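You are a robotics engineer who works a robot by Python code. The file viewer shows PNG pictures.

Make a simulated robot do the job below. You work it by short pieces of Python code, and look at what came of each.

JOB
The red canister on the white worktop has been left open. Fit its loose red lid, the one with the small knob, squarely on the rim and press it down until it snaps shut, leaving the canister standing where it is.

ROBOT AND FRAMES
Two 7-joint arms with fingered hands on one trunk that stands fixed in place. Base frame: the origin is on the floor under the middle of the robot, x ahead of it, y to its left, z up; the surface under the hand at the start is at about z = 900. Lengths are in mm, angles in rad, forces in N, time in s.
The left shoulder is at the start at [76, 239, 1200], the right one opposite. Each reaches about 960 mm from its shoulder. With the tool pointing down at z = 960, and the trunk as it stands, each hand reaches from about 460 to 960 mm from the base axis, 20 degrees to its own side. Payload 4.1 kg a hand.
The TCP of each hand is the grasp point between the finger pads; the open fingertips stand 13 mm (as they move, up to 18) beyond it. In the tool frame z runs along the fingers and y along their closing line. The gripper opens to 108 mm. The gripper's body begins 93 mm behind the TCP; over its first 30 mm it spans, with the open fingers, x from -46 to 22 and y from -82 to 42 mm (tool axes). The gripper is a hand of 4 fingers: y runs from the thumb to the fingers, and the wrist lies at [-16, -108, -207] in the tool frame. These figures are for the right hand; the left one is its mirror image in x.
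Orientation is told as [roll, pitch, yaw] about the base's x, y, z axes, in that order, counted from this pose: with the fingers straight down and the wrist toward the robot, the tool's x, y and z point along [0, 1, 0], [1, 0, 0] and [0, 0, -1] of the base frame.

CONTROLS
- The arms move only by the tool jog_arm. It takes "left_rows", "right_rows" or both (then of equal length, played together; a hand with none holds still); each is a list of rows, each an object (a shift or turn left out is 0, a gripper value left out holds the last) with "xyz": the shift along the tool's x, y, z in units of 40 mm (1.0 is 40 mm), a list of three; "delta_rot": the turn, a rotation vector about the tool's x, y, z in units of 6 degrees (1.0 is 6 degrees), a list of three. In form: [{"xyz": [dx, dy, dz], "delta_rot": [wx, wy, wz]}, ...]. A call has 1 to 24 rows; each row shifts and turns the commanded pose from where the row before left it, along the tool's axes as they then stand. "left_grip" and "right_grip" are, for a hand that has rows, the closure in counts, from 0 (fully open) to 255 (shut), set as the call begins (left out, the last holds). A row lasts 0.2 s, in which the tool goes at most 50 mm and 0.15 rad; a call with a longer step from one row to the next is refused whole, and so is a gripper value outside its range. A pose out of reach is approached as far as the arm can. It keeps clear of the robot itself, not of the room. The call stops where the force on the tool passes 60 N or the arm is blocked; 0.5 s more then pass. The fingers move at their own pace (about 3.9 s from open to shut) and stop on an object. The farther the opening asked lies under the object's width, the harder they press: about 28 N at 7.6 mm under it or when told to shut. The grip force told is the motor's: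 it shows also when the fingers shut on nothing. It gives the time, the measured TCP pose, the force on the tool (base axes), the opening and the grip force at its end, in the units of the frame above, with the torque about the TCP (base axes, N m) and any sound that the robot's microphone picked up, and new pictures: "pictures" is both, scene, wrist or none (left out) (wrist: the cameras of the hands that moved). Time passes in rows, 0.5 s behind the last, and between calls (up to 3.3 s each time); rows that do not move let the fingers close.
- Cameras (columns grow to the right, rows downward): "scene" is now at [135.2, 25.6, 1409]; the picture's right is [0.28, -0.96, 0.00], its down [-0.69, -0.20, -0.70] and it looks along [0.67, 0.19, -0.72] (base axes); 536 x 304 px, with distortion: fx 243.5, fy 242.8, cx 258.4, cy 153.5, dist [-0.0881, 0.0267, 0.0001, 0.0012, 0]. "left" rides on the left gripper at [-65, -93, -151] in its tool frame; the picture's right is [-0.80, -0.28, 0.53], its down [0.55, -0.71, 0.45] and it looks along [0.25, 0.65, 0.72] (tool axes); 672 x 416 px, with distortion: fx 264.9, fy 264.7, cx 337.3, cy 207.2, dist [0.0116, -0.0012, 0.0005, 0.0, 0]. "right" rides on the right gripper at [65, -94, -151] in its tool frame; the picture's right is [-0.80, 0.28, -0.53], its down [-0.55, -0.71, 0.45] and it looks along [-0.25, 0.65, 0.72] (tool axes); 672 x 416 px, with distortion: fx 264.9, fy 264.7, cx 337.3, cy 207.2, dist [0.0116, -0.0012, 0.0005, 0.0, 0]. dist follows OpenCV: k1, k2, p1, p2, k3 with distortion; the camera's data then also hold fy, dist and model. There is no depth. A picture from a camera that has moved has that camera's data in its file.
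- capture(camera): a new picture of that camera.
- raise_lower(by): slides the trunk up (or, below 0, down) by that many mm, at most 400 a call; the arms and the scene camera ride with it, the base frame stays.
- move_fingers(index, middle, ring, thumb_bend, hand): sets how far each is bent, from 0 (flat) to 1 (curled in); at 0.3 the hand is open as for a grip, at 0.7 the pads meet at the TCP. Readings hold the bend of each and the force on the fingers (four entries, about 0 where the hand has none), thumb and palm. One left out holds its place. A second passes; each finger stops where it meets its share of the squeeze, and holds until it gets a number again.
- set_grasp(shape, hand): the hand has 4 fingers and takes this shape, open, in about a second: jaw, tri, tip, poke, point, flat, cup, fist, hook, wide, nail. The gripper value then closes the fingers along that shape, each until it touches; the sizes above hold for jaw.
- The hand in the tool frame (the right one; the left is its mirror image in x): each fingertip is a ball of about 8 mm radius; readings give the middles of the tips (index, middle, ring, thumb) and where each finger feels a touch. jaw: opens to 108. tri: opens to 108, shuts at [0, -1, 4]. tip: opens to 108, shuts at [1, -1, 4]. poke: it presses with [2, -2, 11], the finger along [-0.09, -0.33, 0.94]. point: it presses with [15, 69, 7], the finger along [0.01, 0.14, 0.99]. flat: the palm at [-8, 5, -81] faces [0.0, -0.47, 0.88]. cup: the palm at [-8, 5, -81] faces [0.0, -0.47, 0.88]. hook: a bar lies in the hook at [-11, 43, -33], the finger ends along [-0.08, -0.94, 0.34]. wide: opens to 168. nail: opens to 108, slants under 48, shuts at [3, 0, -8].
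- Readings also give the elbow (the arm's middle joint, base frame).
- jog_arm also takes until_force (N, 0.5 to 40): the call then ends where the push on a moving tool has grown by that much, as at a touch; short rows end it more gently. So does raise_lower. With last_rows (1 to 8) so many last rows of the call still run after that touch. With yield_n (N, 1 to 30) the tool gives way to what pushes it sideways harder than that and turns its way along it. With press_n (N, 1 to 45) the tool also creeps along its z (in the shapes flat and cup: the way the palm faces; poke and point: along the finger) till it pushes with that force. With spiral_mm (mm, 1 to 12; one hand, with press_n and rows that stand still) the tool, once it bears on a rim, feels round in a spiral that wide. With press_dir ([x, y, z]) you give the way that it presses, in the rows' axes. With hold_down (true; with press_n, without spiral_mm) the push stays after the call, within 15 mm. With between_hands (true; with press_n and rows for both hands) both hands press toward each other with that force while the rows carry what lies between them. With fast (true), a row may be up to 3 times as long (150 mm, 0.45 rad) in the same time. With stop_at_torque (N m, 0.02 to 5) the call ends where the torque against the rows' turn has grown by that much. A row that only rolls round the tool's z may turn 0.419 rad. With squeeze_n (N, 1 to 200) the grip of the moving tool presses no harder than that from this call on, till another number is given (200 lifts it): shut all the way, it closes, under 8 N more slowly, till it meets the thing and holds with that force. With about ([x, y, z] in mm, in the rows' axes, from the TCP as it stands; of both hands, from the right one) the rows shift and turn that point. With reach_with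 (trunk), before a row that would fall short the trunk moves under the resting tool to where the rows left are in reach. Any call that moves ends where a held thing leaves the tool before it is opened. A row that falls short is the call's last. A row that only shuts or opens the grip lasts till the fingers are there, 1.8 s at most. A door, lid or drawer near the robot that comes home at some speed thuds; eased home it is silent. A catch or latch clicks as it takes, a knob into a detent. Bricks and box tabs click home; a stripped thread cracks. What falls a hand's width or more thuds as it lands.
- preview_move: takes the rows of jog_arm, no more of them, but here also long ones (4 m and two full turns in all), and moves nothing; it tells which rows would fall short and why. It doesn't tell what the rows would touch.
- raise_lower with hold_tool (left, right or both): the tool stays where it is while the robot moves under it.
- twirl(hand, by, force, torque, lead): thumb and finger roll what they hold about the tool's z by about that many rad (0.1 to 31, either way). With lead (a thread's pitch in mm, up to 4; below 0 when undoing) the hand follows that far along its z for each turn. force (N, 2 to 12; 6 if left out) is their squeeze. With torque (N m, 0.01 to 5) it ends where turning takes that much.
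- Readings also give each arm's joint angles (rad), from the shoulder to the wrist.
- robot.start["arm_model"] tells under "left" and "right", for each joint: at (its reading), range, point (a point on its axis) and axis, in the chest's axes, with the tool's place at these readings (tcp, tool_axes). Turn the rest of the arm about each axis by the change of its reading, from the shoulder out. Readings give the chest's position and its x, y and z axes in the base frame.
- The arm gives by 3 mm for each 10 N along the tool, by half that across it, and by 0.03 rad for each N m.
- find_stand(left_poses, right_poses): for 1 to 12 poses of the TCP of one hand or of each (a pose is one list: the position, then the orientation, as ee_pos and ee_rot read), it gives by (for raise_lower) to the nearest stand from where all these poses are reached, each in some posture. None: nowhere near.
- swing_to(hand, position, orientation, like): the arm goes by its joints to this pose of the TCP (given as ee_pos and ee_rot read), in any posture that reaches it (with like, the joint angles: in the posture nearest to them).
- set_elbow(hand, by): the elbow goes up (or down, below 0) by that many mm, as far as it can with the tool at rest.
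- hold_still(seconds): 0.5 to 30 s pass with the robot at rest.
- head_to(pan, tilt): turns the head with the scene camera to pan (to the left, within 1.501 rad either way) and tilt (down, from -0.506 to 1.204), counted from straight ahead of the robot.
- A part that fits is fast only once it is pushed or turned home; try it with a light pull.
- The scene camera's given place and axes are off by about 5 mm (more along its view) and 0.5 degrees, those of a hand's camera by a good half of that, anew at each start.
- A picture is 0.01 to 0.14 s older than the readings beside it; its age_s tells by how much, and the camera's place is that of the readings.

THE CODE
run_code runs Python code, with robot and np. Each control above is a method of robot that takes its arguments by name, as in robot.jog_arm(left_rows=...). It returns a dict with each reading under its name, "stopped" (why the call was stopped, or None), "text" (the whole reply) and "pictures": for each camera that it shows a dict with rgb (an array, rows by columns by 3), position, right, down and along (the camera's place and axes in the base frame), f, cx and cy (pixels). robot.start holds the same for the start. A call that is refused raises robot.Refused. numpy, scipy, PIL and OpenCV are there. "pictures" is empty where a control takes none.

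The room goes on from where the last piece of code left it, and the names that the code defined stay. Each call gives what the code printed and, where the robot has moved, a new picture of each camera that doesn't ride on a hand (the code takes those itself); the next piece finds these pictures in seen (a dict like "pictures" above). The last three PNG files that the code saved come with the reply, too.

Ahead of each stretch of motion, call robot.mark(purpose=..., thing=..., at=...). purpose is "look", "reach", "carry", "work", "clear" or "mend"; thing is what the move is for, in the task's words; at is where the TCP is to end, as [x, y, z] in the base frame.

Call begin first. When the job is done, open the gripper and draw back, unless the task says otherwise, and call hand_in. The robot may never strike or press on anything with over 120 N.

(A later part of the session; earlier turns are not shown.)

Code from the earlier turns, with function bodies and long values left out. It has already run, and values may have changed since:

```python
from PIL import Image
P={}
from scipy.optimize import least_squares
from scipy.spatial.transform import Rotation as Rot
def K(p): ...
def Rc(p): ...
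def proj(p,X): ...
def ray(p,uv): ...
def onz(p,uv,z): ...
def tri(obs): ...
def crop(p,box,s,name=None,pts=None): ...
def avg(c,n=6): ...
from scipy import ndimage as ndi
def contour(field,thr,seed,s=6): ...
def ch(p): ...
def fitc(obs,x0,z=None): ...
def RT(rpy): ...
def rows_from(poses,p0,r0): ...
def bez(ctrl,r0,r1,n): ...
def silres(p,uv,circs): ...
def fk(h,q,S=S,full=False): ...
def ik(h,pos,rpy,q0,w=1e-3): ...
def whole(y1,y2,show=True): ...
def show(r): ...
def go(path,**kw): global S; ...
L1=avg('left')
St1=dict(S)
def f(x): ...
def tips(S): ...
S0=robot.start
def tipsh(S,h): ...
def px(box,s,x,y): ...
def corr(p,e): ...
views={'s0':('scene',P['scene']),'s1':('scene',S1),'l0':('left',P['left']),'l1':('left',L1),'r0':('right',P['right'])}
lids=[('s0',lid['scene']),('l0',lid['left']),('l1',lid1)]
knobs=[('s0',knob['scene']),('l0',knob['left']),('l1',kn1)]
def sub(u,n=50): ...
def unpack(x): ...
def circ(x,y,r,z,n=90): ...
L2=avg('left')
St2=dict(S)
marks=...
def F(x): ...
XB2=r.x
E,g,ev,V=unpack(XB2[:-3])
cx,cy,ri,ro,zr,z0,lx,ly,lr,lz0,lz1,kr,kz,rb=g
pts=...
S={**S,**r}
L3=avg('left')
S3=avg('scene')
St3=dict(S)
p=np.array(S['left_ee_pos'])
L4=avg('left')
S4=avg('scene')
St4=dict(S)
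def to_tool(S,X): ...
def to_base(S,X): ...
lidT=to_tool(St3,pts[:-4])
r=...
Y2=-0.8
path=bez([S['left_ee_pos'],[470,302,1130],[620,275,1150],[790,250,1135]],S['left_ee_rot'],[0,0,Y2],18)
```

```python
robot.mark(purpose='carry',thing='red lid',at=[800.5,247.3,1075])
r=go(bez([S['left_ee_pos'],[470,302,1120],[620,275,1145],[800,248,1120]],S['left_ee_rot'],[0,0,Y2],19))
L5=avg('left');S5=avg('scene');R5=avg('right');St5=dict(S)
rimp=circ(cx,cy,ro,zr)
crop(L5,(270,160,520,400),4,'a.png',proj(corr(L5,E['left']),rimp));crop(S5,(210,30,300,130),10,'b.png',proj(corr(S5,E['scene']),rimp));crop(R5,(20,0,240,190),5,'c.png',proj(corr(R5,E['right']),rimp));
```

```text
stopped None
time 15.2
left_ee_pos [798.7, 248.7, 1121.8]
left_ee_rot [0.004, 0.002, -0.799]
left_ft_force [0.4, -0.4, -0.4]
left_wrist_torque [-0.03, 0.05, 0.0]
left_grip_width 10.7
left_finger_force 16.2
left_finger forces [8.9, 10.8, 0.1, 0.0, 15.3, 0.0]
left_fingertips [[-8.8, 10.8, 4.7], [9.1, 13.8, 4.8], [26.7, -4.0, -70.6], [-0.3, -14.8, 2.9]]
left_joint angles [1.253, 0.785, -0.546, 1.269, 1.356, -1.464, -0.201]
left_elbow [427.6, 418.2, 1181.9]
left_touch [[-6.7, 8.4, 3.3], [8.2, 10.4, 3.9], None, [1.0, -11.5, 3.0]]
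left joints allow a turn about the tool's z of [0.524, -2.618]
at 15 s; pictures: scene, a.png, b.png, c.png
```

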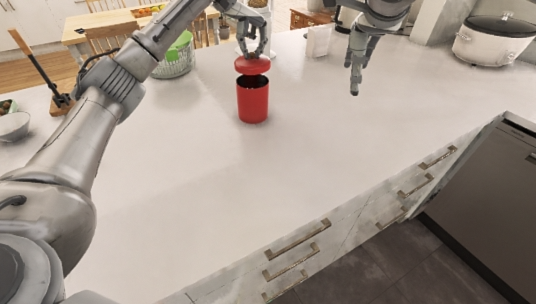

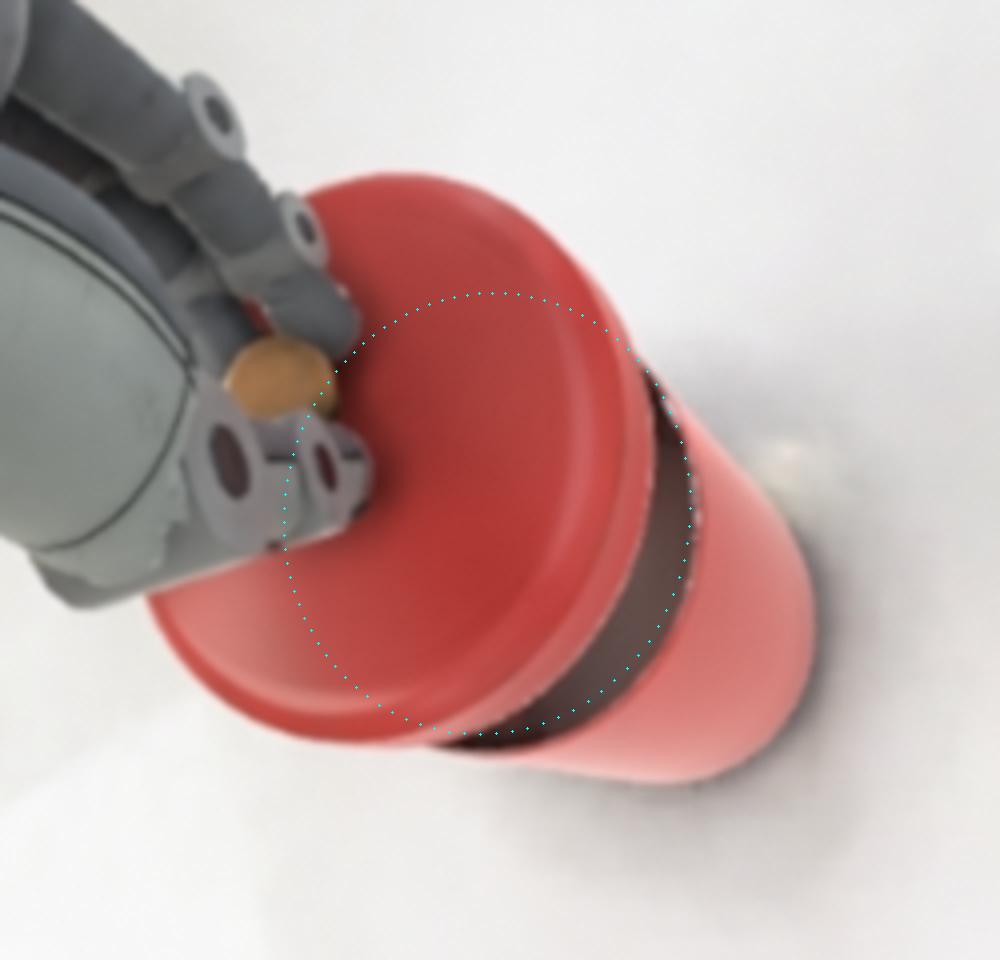

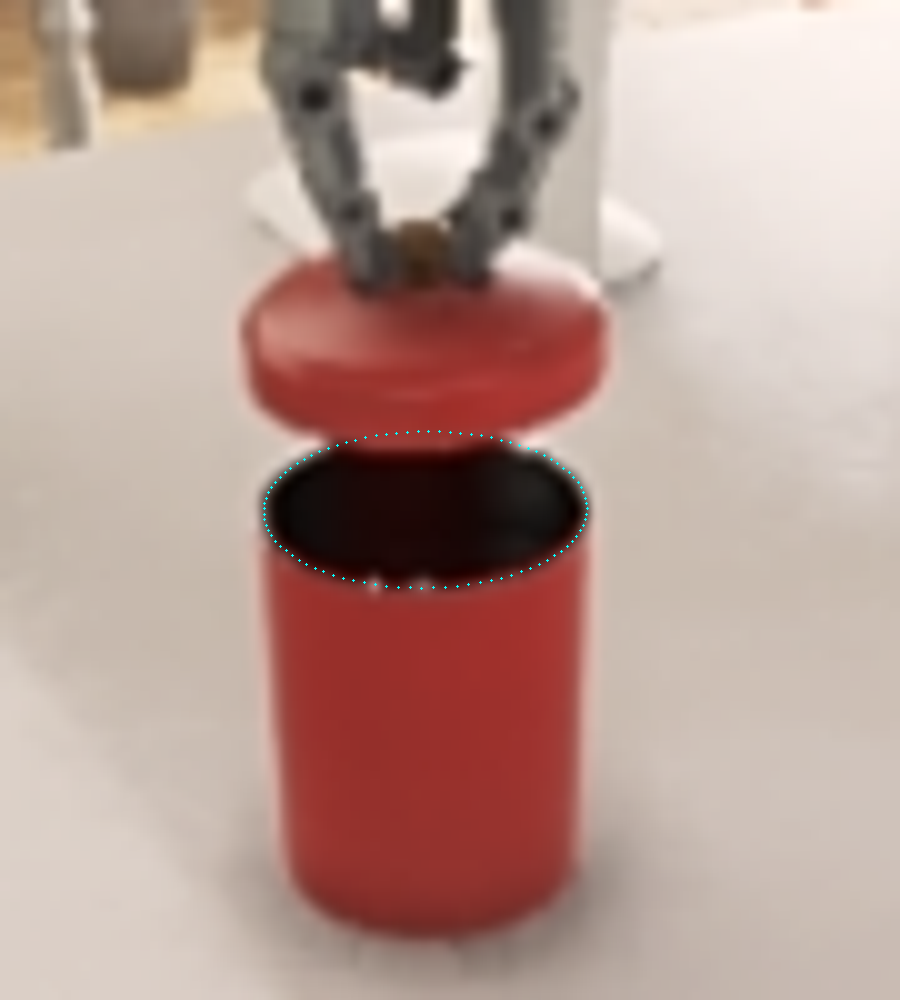

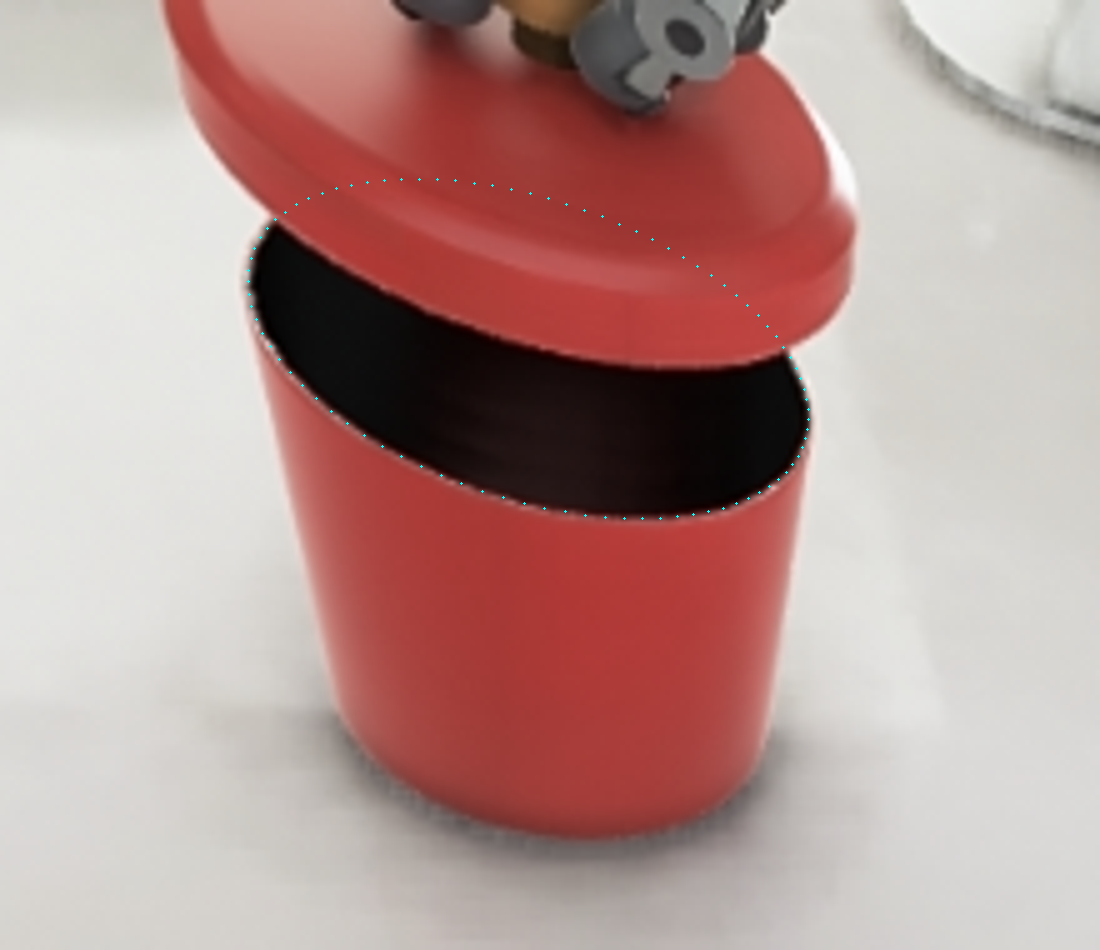

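```python
from scipy.spatial import ConvexHull
def lidpts(pose,g,ex,n=120):
    cx,cy,ri,ro,zr,z0,lx,ly,lr,lz0,lz1,kr,kz,rb=g;kt,r2,z2=ex
    Q=Rot.from_rotvec([pose[3]/1000,pose[4]/1000,0]).as_matrix()
    b=np.vstack([circ(0,0,lr,0,n),circ(0,0,lr,lz1-lz0,n),circ(0,0,r2,z2-lz0,n)])
    k=np.vstack([circ(0,0,kr,kz-lz0,40),circ(0,0,kr,kz-kt-lz0,40)])
    return b@Q.T+pose[:3],k@Q.T+pose[:3]
def hres(p,uv,X):
    h=ConvexHull(proj(p,X)); return (uv@h.equations[:,:2].T+h.equations[:,2]).max(1)
def edges(p,X,w=4,n=140,thr=6):
    uv=proj(p,X);h=ConvexHull(uv);v=uv[np.r_[h.vertices,h.vertices[0]]]
    L=np.r_[0,np.cumsum(np.linalg.norm(np.diff(v,axis=0),axis=1))];s=np.linspace(0,L[-1],n,endpoint=False)
    c=np.c_[np.interp(s,L,v[:,0]),np.interp(s,L,v[:,1])];t=np.roll(c,-1,0)-np.roll(c,1,0);t/=np.linalg.norm(t,axis=1)[:,None];nn=np.c_[t[:,1],-t[:,0]]
    d=np.arange(-w-1,w+1.01,.1);im=p['rgb'].astype(float);out=[]
    co=[ndi.spline_filter(im[...,k]) for k in range(3)]
    for a,b in zip(c,nn):
        q=a+d[:,None]*b
        if q[:,1].min()<0 or q[:,1].max()>im.shape[0]-1: continue
        pr=np.array([ndi.map_coordinates(co[k],[q[:,1],q[:,0]],order=3,prefilter=False) for k in range(3)]).T
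        gr=np.linalg.norm(ndi.gaussian_filter1d(pr,5,axis=0,order=1),axis=1)[10:-10]*10
        i=gr.argmax()
        if gr[i]>thr and 0<i<len(gr)-1: out.append(q[i+10])
    return np.array(out)
ex=XB2[-3:];pose0=np.array([799,248,1081,0,0.])
Vl,Vs,Vr=corr(L5,E['left']),corr(S5,E['scene']),corr(R5,E['right'])
Lb,Lk=lidpts(pose0,g,ex)
el=edges(Vl,Lb,6);el=el[(el[:,0]>352)|(el[:,1]>314)]
ek=edges(Vl,Lk,4,40);ek=ek[(ek[:,1]<258)]
es=edges(Vs,Lb,2,60);es=es[(es[:,1]>60)|(es[:,0]<241)]
er=edges(Vr,Lb,6);er=er[(er[:,1]>42)|((er[:,0]<70)&(er[:,1]>2))|((er[:,0]>176)&(er[:,1]>12)&(er[:,1]<24))]
erim=edges(Vl,circ(cx-2.5,cy+1.5,ri,zr),4);erim=erim[hres(Vl,erim,Lb)>4]
canp=lambda g:np.vstack([circ(g[0],g[1],g[3],g[4],120),circ(g[0],g[1],g[3],g[5]+3,120),circ(g[0],g[1],g[13],g[5],120)])
eb=edges(Vl,canp(g)+[-2.5,1.5,0],4,200,3);eb=eb[hres(Vl,eb,Lb)>12]
crop(L5,(270,160,520,400),4,'a.png',np.vstack([el,ek,erim,eb]));crop(S5,(210,30,300,130),10,'b.png',es);crop(R5,(20,0,240,190),5,'c.png',er);
print(to_tool(S,L5['position']),fk('left',S['left_joint angles'],S)[0]-S['left_ee_pos'],R5['position'],S5['position'])
```

```text
[ -66.73  -94.71 -151.18] [-4.77 -1.72  3.52] [ 547.3   43.3 1322.3] [ 137.4   24.4 1408.4]
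at 15 s; pictures: a.png, b.png, c.png
```

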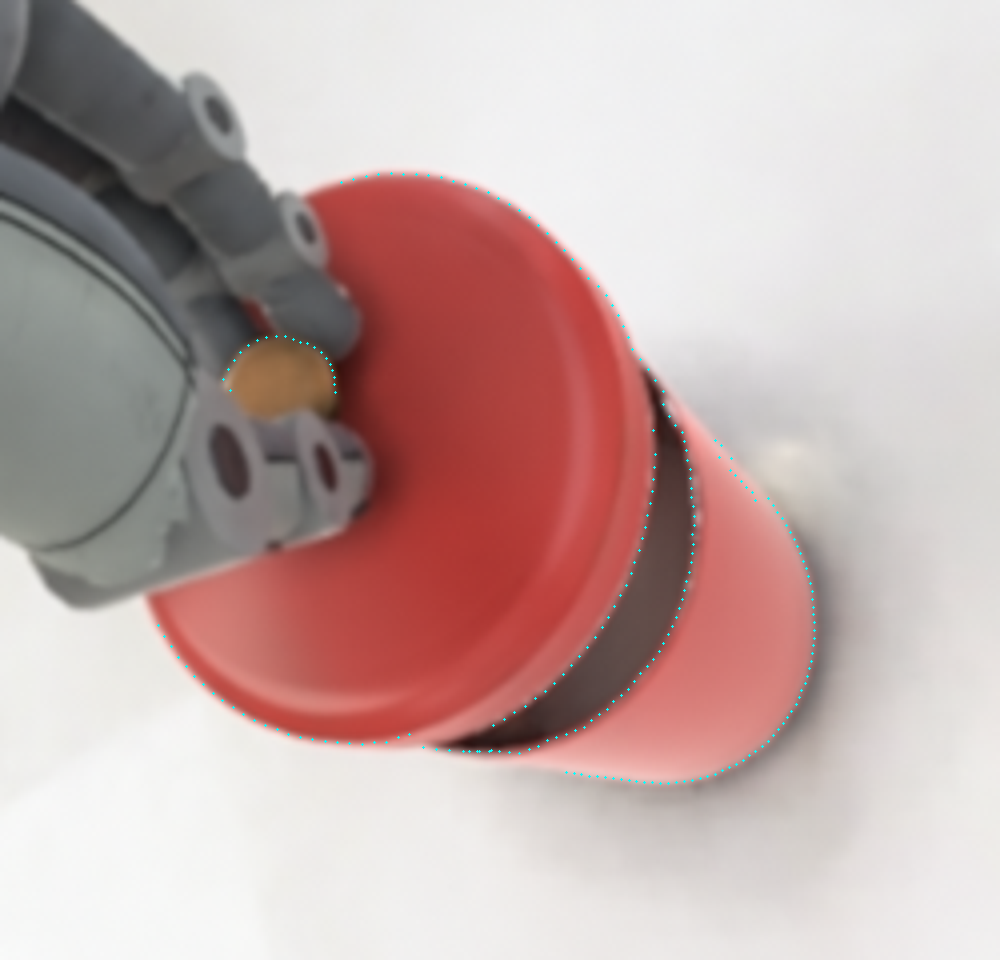

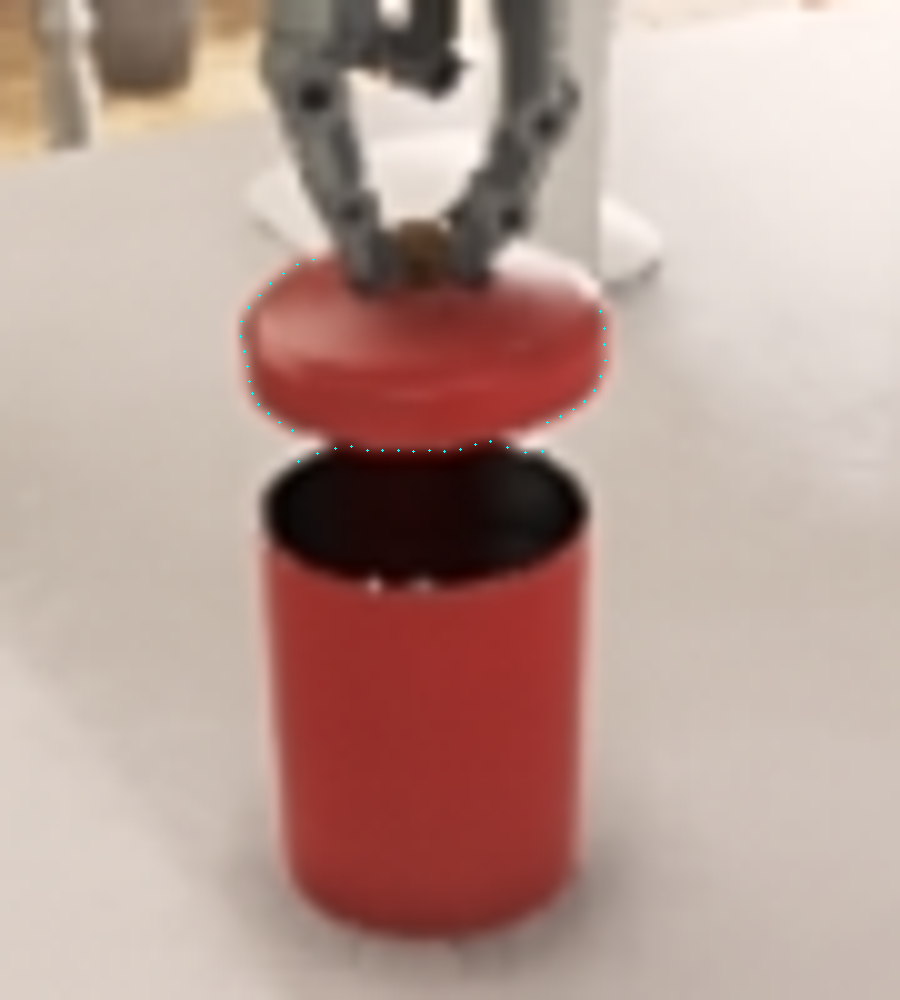

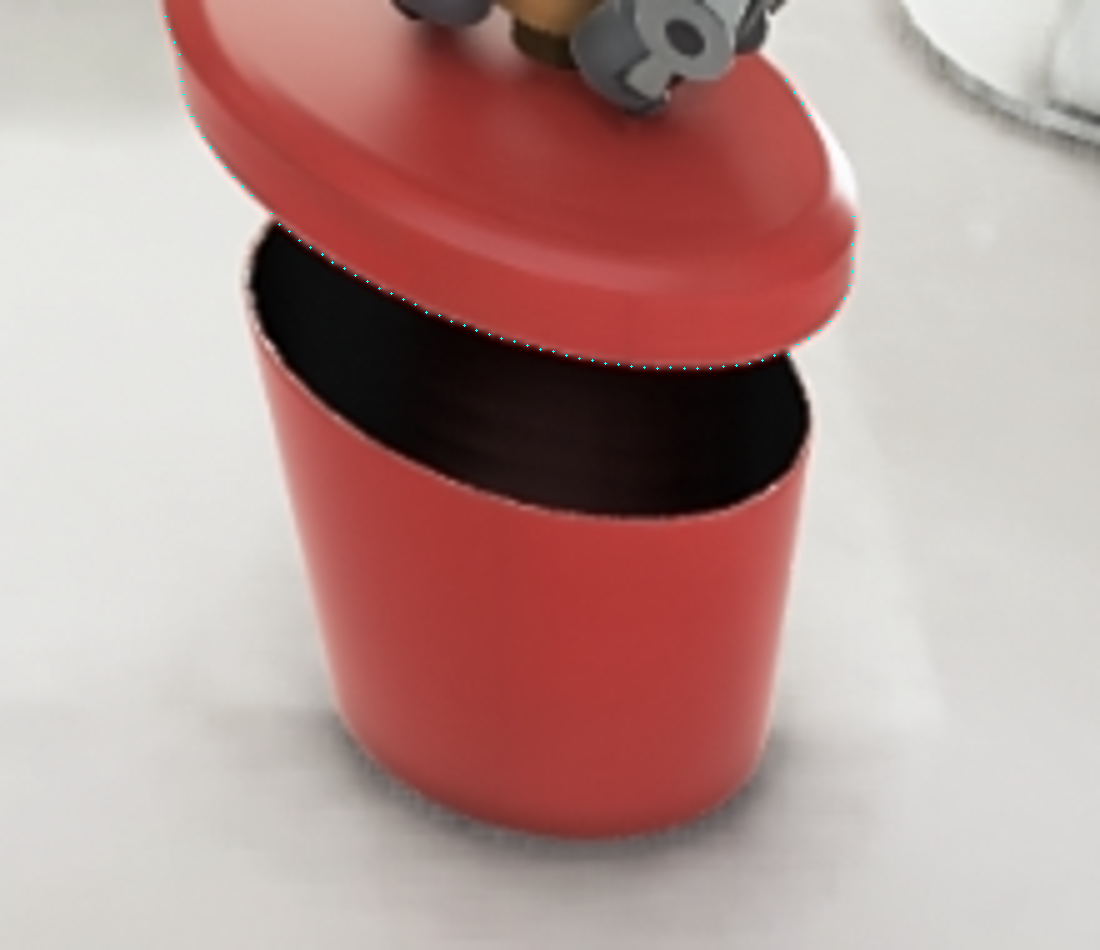

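```python
es=es[hres(Vs,es,circ(cx,cy,ri,zr))**2>1.0]
views.update({'l5':('left',L5),'s5':('scene',S5),'r5':('right',R5)})
V.update({'l5':Vl,'s5':Vs,'r5':Vr})
rimc=circ(cx,cy,ri,zr,120)
rims=[(v,edges(V[v],rimc,2,60)) for v in ('s0','l0','r0')]+[('l5',erim)]
bodies=[(v,edges(V[v],canp(g),2,70)) for v in ('s0','l0','r0')]+[('l5',eb)]
for v in ('s5','r5'):
    u=edges(V[v],rimc,2,70);rims.append((v,u[hres(V[v],u,Lb)>3]))
    u=edges(V[v],canp(g),2,80);bodies.append((v,u[hres(V[v],u,Lb)>3]))
bodies=[(v,u[hres(V[v],u,rimc)>2]) for v,u in bodies]
b0,k0=lidpts(np.array([lx,ly,lz0,0,0]),g,ex)
def near(u,w,d=2.): return u[np.linalg.norm(u[:,None]-w[None],axis=2).min(1)<d]
lids=[(v,near(edges(V[v],b0,2.5,80),u)) for v,u in lids]
knobs=[(v,edges(V[v],k0,2,24,3)) for v,u in knobs if v!='s0']
held=[('l5',el),('s5',es),('r5',er)]
def F(x):
    E,g,ev,V=unpack(x[:-8]);ex=x[-8:-5];kt,r2,z2=ex;pose=x[-5:]
    cx,cy,ri,ro,zr,z0,lx,ly,lr,lz0,lz1,kr,kz,rb=g
    o=[E['scene']/[5,5,8,9,9,9],E['left']/[3,3,4,5,5,5],E['right']/[3,3,4,5,5,5],(ev/[.8,.8,.8,2,2,2]).ravel(),[(z0-900)/5,(lz0-z0-.5)/1,(ro-rb-1.5)/1,(r2-49)/3,(z2-lz1-6)/4]]
    for v,X,uv,s in marks:o.append((proj(V[v],X)[0]-uv)/s)
    rc=circ(cx,cy,ri,zr,120);cp=canp(g);b0,k0=lidpts(np.array([lx,ly,lz0,0,0]),g,ex);b1,k1=lidpts(pose,g,ex)
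    for v,u in rims:o.append(hres(V[v],u,rc)/.7)
    for v,u in bodies:o.append(hres(V[v],u,cp)/1.)
    for v,u in lids:o.append(hres(V[v],u,b0)/1.)
    for v,u in knobs:o.append(hres(V[v],u,k0)/.8)
    for v,u in held:o.append(hres(V[v],u,b1)/.8)
    o.append(hres(V['l5'],ek,k1)/.8)
    return np.concatenate(o)
r=least_squares(F,np.r_[XB2[:-3],np.zeros(18),ex,pose0],loss='soft_l1',max_nfev=40);XB3=r.x
E,g,ev,V=unpack(XB3[:-8]);ex=XB3[-8:-5];pose=XB3[-5:];C=np.linalg.inv(r.jac.T@r.jac);sd=np.sqrt(np.diag(C))
print(E,ex)
for n,a,b in zip('cx,cy,ri,ro,zr,z0,lx,ly,lr,lz0,lz1,kr,kz,rb'.split(','),g,sd[18:32]):print(n,round(a,1),round(b,1))
print(ev,r.cost);print('pose',pose,sd[-5:])
cx,cy,ri,ro,zr,z0,lx,ly,lr,lz0,lz1,kr,kz,rb=g
print('rel',pose[:3]-[cx,cy,zr],[np.sqrt(C[i,i]+C[j,j]-2*C[i,j]) for i,j in [(18,-5),(19,-4),(22,-3)]])
b1,k1=lidpts(pose,g,ex);al=np.vstack([b1,k1,canp(g)])
crop(L5,(270,160,520,400),4,'a.png',proj(V['l5'],al));crop(R5,(20,0,240,190),5,'c.png',proj(V['r5'],al));
```

```text
{'scene': array([-10.67,   0.  ,  -7.03,  -9.89,  -1.74,   0.32]), 'left': array([ 0.55,  1.52, -3.33, -0.95,  6.16, -2.62]), 'right': array([ 0.41,  0.15,  0.78, -1.88, -1.67,  3.34])} [  4.34  48.81 921.76]
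cx 800.5 1.4
cy 248.7 0.8
ri 51.2 0.2
ro 51.9 0.2
zr 1035.9 1.1
z0 899.6 1.4
lx 444.8 0.7
ly 304.4 0.6
lr 54.1 0.2
lz0 899.7 1.2
lz1 916.7 1.2
kr 10.7 0.1
kz 941.7 1.1
rb 50.4 0.7
[[-0.18 -0.05 -0.02 -0.36  0.08  0.08]
 [ 0.06  0.07  0.03  0.25 -0.27  0.03]
 [ 0.59  0.11 -1.74 -0.59 -0.51  0.41]
 [ 0.23  0.99 -0.8   0.72 -0.26  0.17]
 [ 0.21 -0.01  0.04  0.26  0.16  0.2 ]
 [-1.8   0.    0.63 -0.57  1.34  0.1 ]
 [ 0.01 -0.02  0.01 -0.09 -0.06 -0.02]
 [ 0.08 -1.07  1.41  0.28  0.26 -1.23]
 [-0.01 -0.   -0.06 -0.13  0.16 -0.07]
 [-0.18  0.03 -0.01 -0.56 -0.42  0.25]] 138.96611761968094
pose [ 798.81  246.81 1082.39  -34.87    7.55] [1.39 0.76 1.09 5.19 8.22]
rel [-1.65 -1.9  46.52] [np.float64(0.3302432480725447), np.float64(0.2094589174534804), np.float64(0.5597491800604528)]
at 15 s; pictures: a.png, c.png
```

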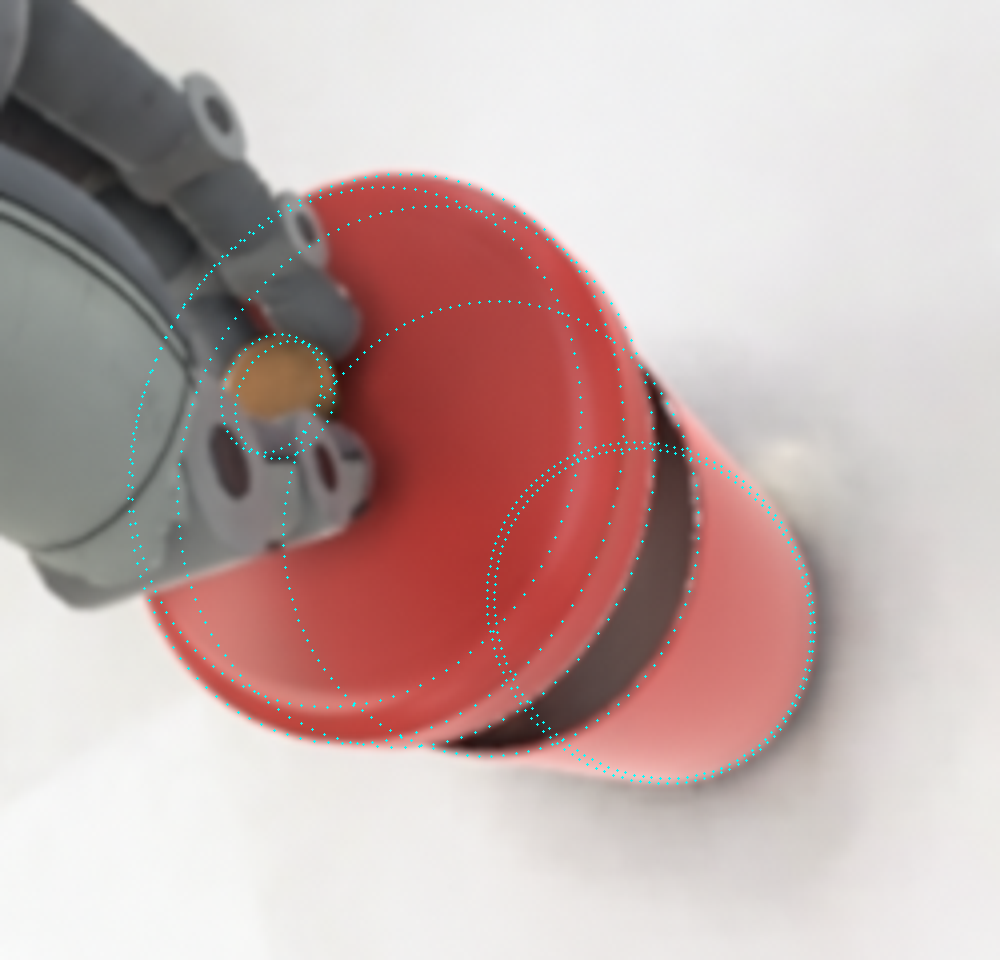

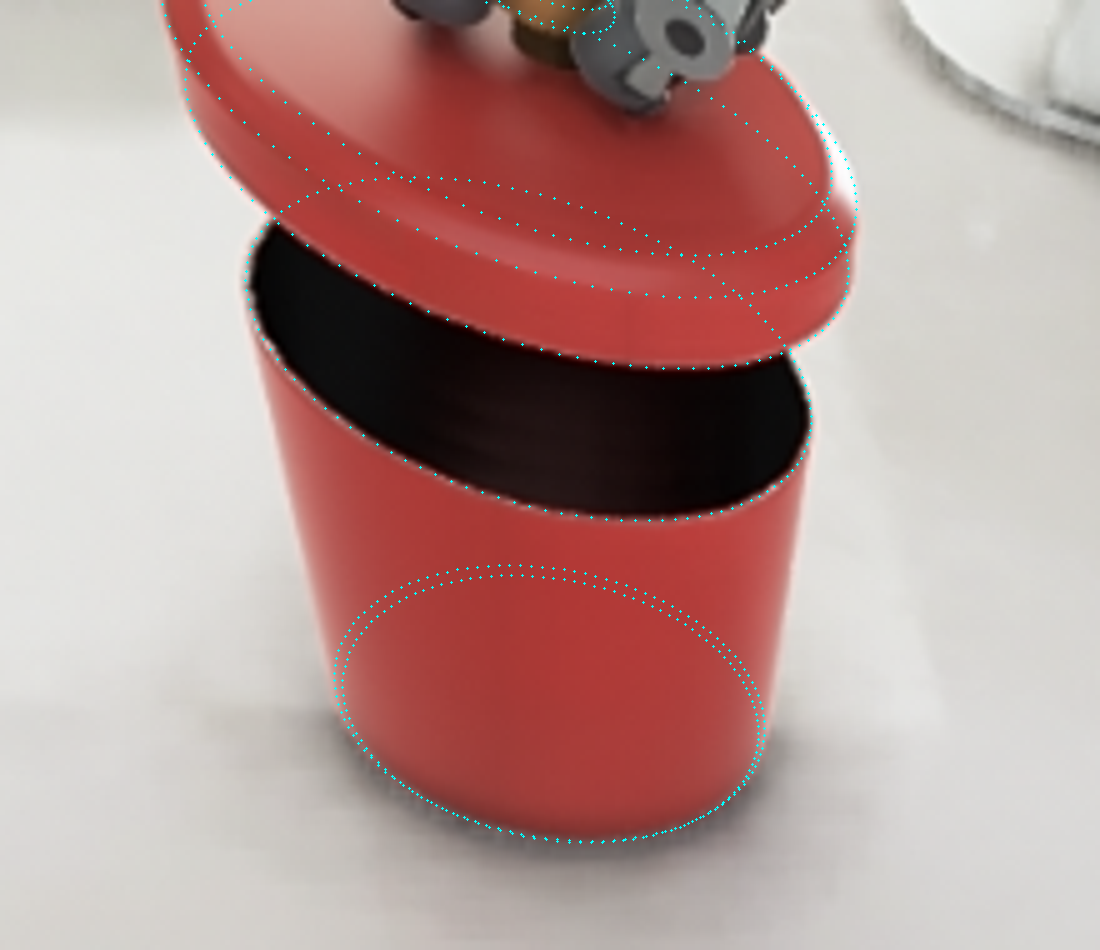

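```python
def target(pose,goal):
    Q=Rot.from_rotvec([-pose[3]/1000,-pose[4]/1000,0])
    p=np.array(goal)+Q.apply(np.array(S['left_ee_pos'])-pose[:3])
    return p,(Q*Rot.from_euler('xyz',S['left_ee_rot'])).as_euler('xyz')
p,rr=target(pose,[cx,cy,zr+6]);print(p,rr)
r=go(bez([S['left_ee_pos'],p],S['left_ee_rot'],rr,7))
def measure(guess,rimvis=False):
    im={c:avg(c) for c in ('left','scene','right')}
    last={'left':np.zeros(6),'scene':ev[-2],'right':ev[-1]}
    x=np.r_[guess,np.concatenate([last[c] for c in im])];cp=canp(g)
    for it in range(3):
        W={c:corr(im[c],E[c]+x[5+6*i:11+6*i]) for i,c in enumerate(im)}
        b,k=lidpts(x[:5],g,ex);w=4 if it==0 else 2
        O={}
        for c in im:
            ww=1.5 if c=='scene' else w
            u=edges(W[c],b,ww,50 if c=='scene' else 140)
            if c=='left': u=u[(u[:,0]>352)|(u[:,1]>314)]
            else:
                kc=proj(W[c],k).mean(0)
                u=u[(u[:,1]>kc[1]+(5 if c=='scene' else 0))]
                if c=='right': u=u[(u[:,0]<kc[0])|(u[:,1]>kc[1]+42)]
            v=edges(W[c],cp,ww,70 if c=='scene' else 140,3);v=v[hres(W[c],v,b)>(3 if c=='scene' else 6)]
            O[c]=(u,v)
        ek=edges(W['left'],k,w,40);ek=ek[ek[:,1]<258]
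        def f(x):
            b,k=lidpts(x[:5],g,ex);o=[x[5:]/np.tile([1,1,1,2,2,2],3)]
            for i,c in enumerate(im):
                p=corr(im[c],E[c]+x[5+6*i:11+6*i]);o+=[hres(p,O[c][0],b)/.8,hres(p,O[c][1],cp)]
                if c=='left' and len(ek):o.append(hres(p,ek,k)/.8)
            return np.concatenate(o)
        r=least_squares(f,x,loss='soft_l1');x=r.x
    W={c:corr(im[c],E[c]+x[5+6*i:11+6*i]) for i,c in enumerate(im)}
    print('rel',x[:3]-[cx,cy,zr],'tilt',x[3:5],'sd',np.sqrt(np.diag(np.linalg.inv(r.jac.T@r.jac)))[:5],'cost',r.cost,'\n',x[5:].reshape(3,6))
    b,k=lidpts(x[:5],g,ex,60);al=np.vstack([b,cp[::2]])
    crop(im['left'],(270,160,520,400),4,'a.png',proj(W['left'],al));crop(im['scene'],(210,30,300,130),8,'b.png');crop(im['right'],(20,0,240,190),5,'c.png',proj(W['right'],al))
    return x[:5],im
pose,im6=measure(np.array([cx,cy,zr+6,0,0]))
```

```text
[ 800.05  249.22 1081.32] [ 0.03  0.02 -0.8 ]
stopped None
time 17.1
left_ee_pos [798.9, 249.1, 1080.6]
left_ee_rot [0.03, 0.023, -0.8]
left_ft_force [-0.1, -0.5, -0.7]
left_wrist_torque [-0.01, -0.02, -0.03]
left_grip_width 10.6
left_finger_force 16.4
left_finger forces [10.5, 11.9, 0.1, 0.0, 15.2, 0.0]
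left_fingertips [[-9.4, 12.3, 3.3], [9.0, 13.6, 5.2], [26.7, -4.0, -70.6], [-0.3, -14.8, 2.9]]
left_joint angles [1.192, 0.775, -0.567, 1.302, 1.312, -1.422, -0.206]
left_elbow [424.4, 417.1, 1159.9]
left_touch [[-6.2, 9.2, 4.6], [8.0, 10.9, 4.3], None, [0.5, -10.3, 2.7]]
left joints allow a turn about the tool's z of [0.698, -2.618]
rel [0.63 0.91 4.27] tilt [2.49 8.71] sd [0.33 0.26 0.72 5.38 8.53] cost 56.55643075457117 
 [[ 0.77 -0.23  2.35 -0.15 -0.04 -0.3 ]
 [-0.02  0.15  0.02  0.3  -0.    0.08]
 [ 0.37 -0.1   0.98  1.51 -1.3   0.3 ]]
at 17 s; pictures: scene, a.png, b.png, c.png
```

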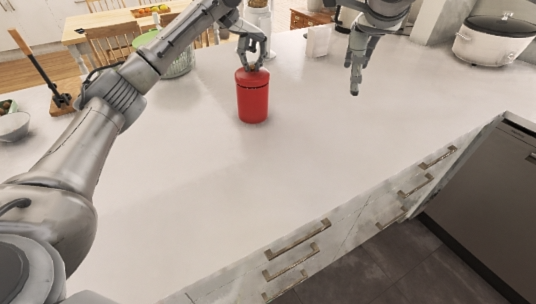

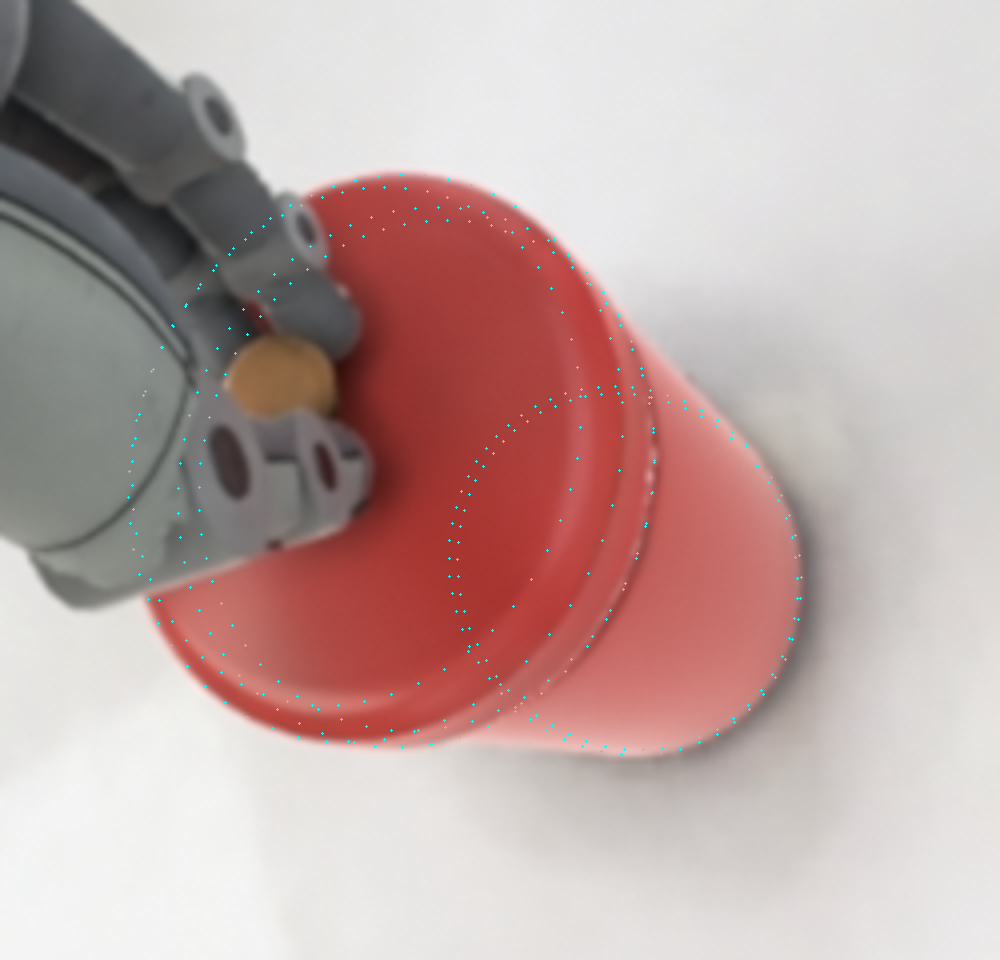

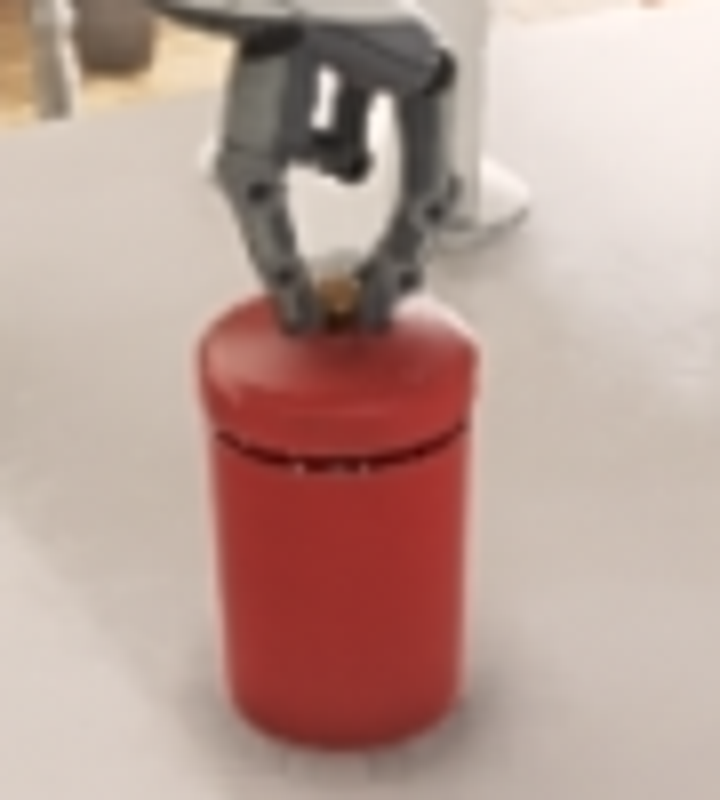

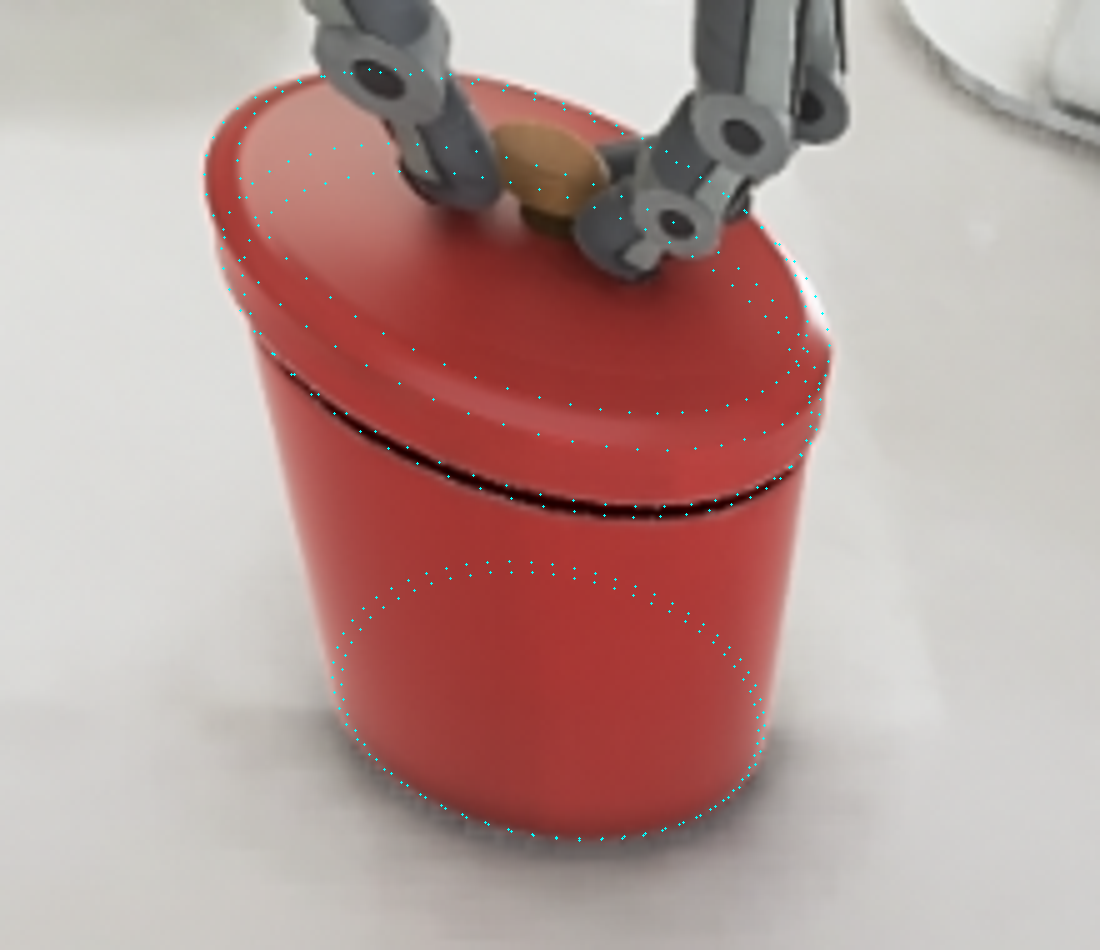

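```python
robot.mark(purpose='carry',thing='red lid',at=[799.5,249,1062])
p=np.array(S['left_ee_pos']);rr=S['left_ee_rot']
path=[(p+[-.3,-.4,-1.5*(i+1)],rr) for i in range(17)]
r=go(path,until_force=5);print(r['text'][:300])
pose,im7=measure(np.array([cx,cy,zr+5+S['left_ee_pos'][2]-p[2],0,0]))
```

```text
stopped stopped in row 17 (left hand): the force on the tool changed by as much as was asked; the commanded pose now lies on the row's line, as far along as the tool got
time 21.0
left_ee_pos [798.7, 250.0, 1060.2]
left_ee_rot [0.028, 0.021, -0.801]
left_ft_force [-0.6, -0.3, -0.2]
left_wrist_torque [-0.07, 0.01, -0.01]
left_grip_width 11.9
left_finger_force 16.2
left_finger forces [12.1, 8.6, 0.1, 0.0, 15.7, 0.0]
left_fingertips [[-10.1, 10.4, 4.3], [8.7, 13.7, 4.1], [26.7, -4.0, -70.6], [-0.3, -14.8, 2.9]]
left_joint angles [1.159, 0.768, -0.569, 1.309, 1.299, -1.396, -0.213]
left_elbow [420.0, 422.6, 1147.4]
left_touch [[-7.1, 9.8, 6.5], [7.0, 10.7, 2.3], None, [0.6, -12.0, 2.9]]
left joints allow a turn about the tool's z of [0.698, -2.618]
heard snap
stopped in row 17 (left hand) the force on the tool changed by as much as was asked; the commanded pose now lies on the row's line, as far along as the tool got
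time: 21.0
left_ee_pos: [798.7, 250.0, 1060.2]
left_ee_rot: [0.028, 0.021, -0.801]
left_ft_force: [-0.6, -0.3, -0.2]
left_wrist_torque: [-0.07, 0.01, -0.01]
left_grip_width: 11.9
left_finger_force: 16.2
left_shape: tri
left_bend: [0.68, 0.65, 1.0, 0.65]
left_finger forces: [12.1, 8.6, 0.1, 0.0, 15.7
rel [  0.77   0.45 -16.64] tilt [ 2.65 -0.86] sd [0.35 0.26 0.8  6.07 9.64] cost 43.86501009310134 
 [[-0.15  0.83  2.24  0.15  1.53 -0.45]
 [ 0.19  0.03 -0.1   0.12 -0.59 -0.15]
 [ 0.77  0.36  0.88  2.55 -1.79  0.39]]
at 21 s; pictures: scene, a.png, b.png, c.png
```

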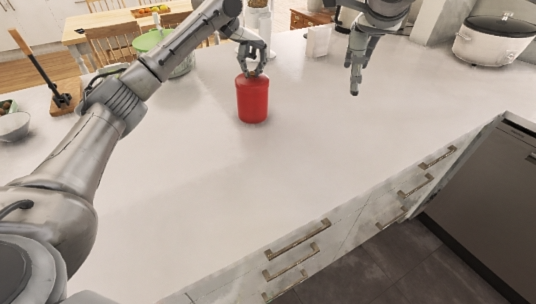

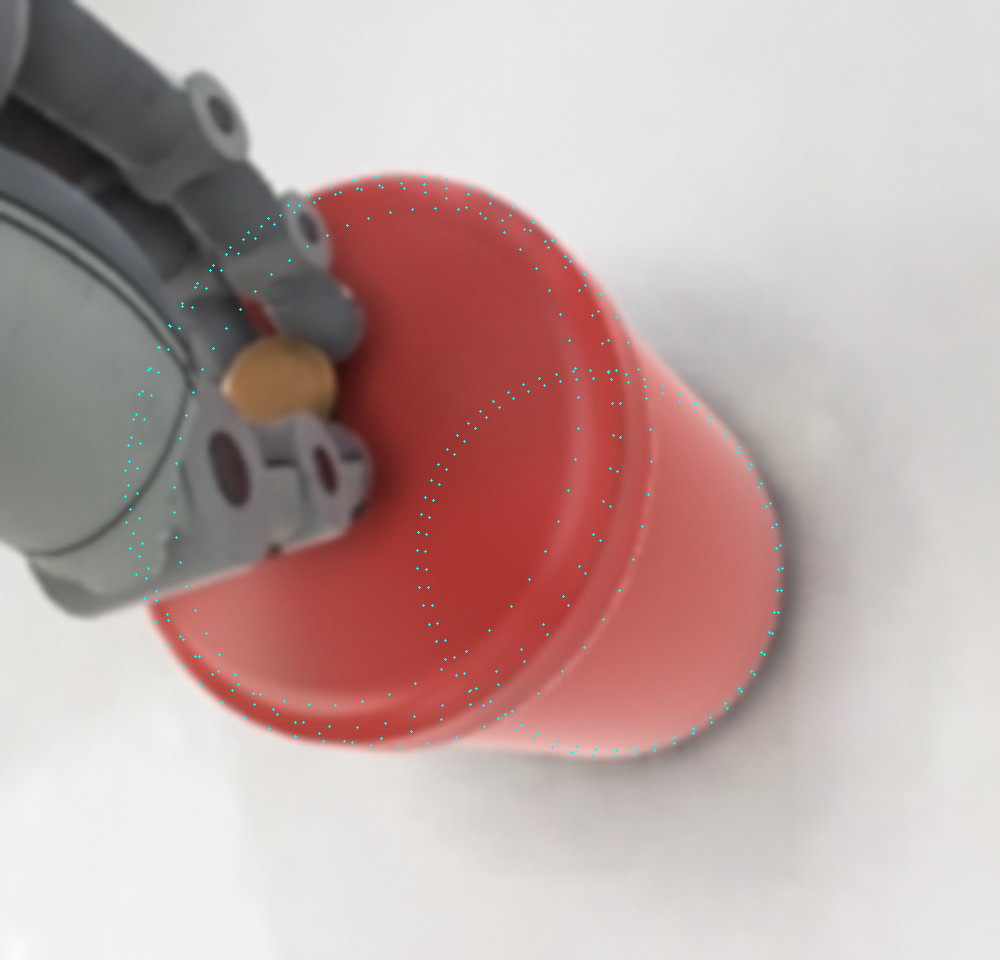

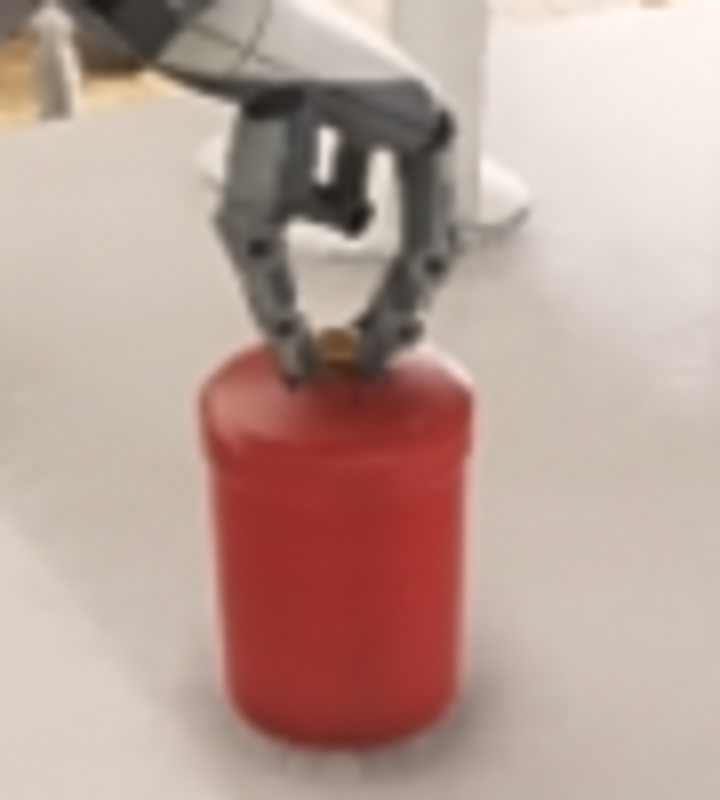

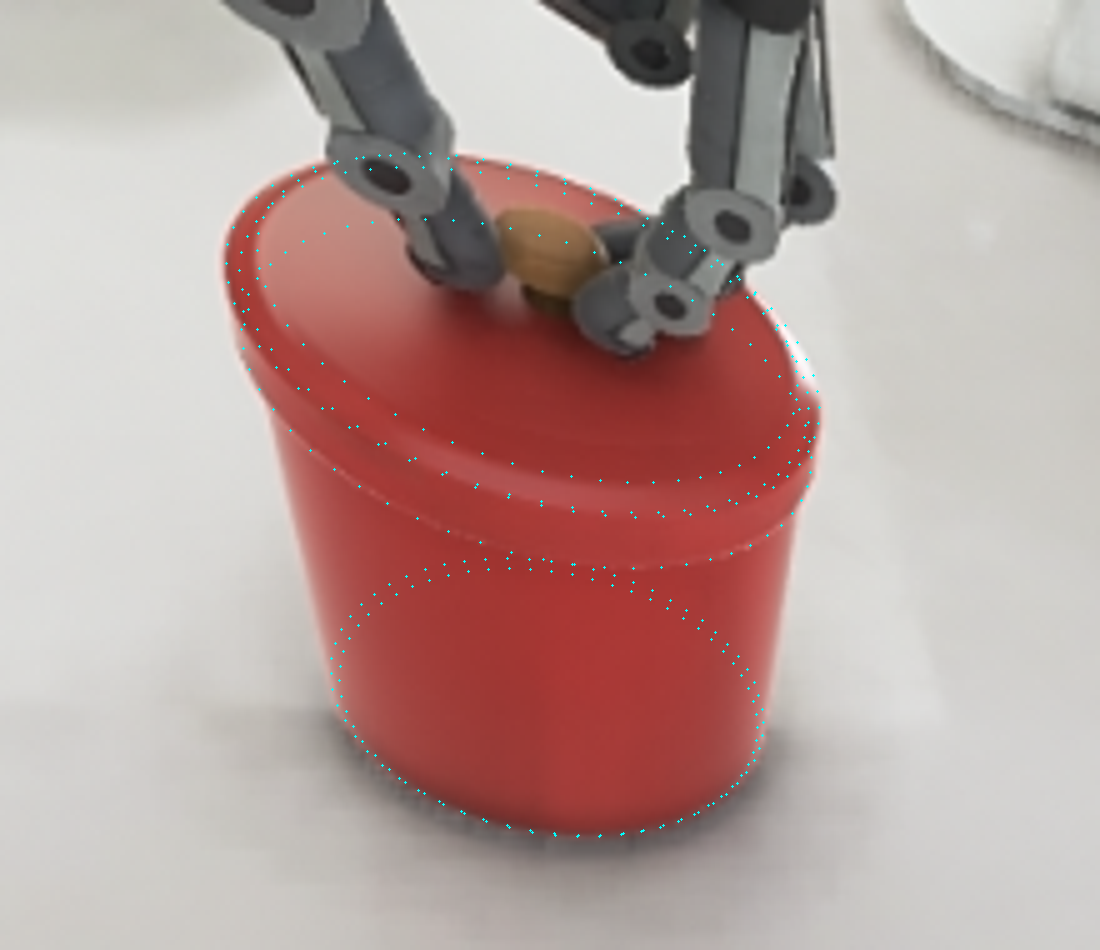

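```python
robot.mark(purpose='work',thing='red lid (light pull to check that it holds)',at=[798.7,250,1063])
p=np.array(S['left_ee_pos']);rr=S['left_ee_rot'];p_seat=p.copy()
r=go([(p+[0,0,min(i+1,3)*1.1],rr) for i in range(7)],until_force=4)
R8=avg('right')
a=crop(im7['right'],(50,20,200,185),5);b=crop(R8,(50,20,200,185),5);Image.fromarray(np.hstack([a,b])).save('a.png')
d=np.clip(128+3*(R8['rgb'].astype(float)-im7['right']['rgb']),0,255).astype(np.uint8);crop({'rgb':d},(50,20,200,185),5,'b.png');
```

```text
stopped None
time 22.9
left_ee_pos [799.4, 249.1, 1062.6]
left_ee_rot [0.03, 0.021, -0.801]
left_ft_force [0.6, 0.4, 0.3]
left_wrist_torque [-0.02, -0.04, 0.02]
left_grip_width 11.9
left_finger_force 16.5
left_finger forces [9.8, 9.6, 0.1, 0.0, 16.4, 0.1]
left_fingertips [[-10.1, 10.4, 4.3], [8.7, 13.7, 4.1], [26.7, -4.0, -70.6], [-0.3, -14.8, 2.9]]
left_joint angles [1.164, 0.77, -0.569, 1.309, 1.299, -1.4, -0.211]
left_elbow [420.5, 420.2, 1151.5]
left_mean force [-0.18, 0.45, -0.57]
left_touch [[-6.1, 9.4, 4.7], [7.9, 9.5, 2.8], None, [-0.4, -11.3, 3.6]]
right_mean force [-0.1, -0.02, 0.07]
left joints allow a turn about the tool's z of [0.698, -2.618]
heard pop
at 23 s; pictures: scene, a.png, b.png
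```

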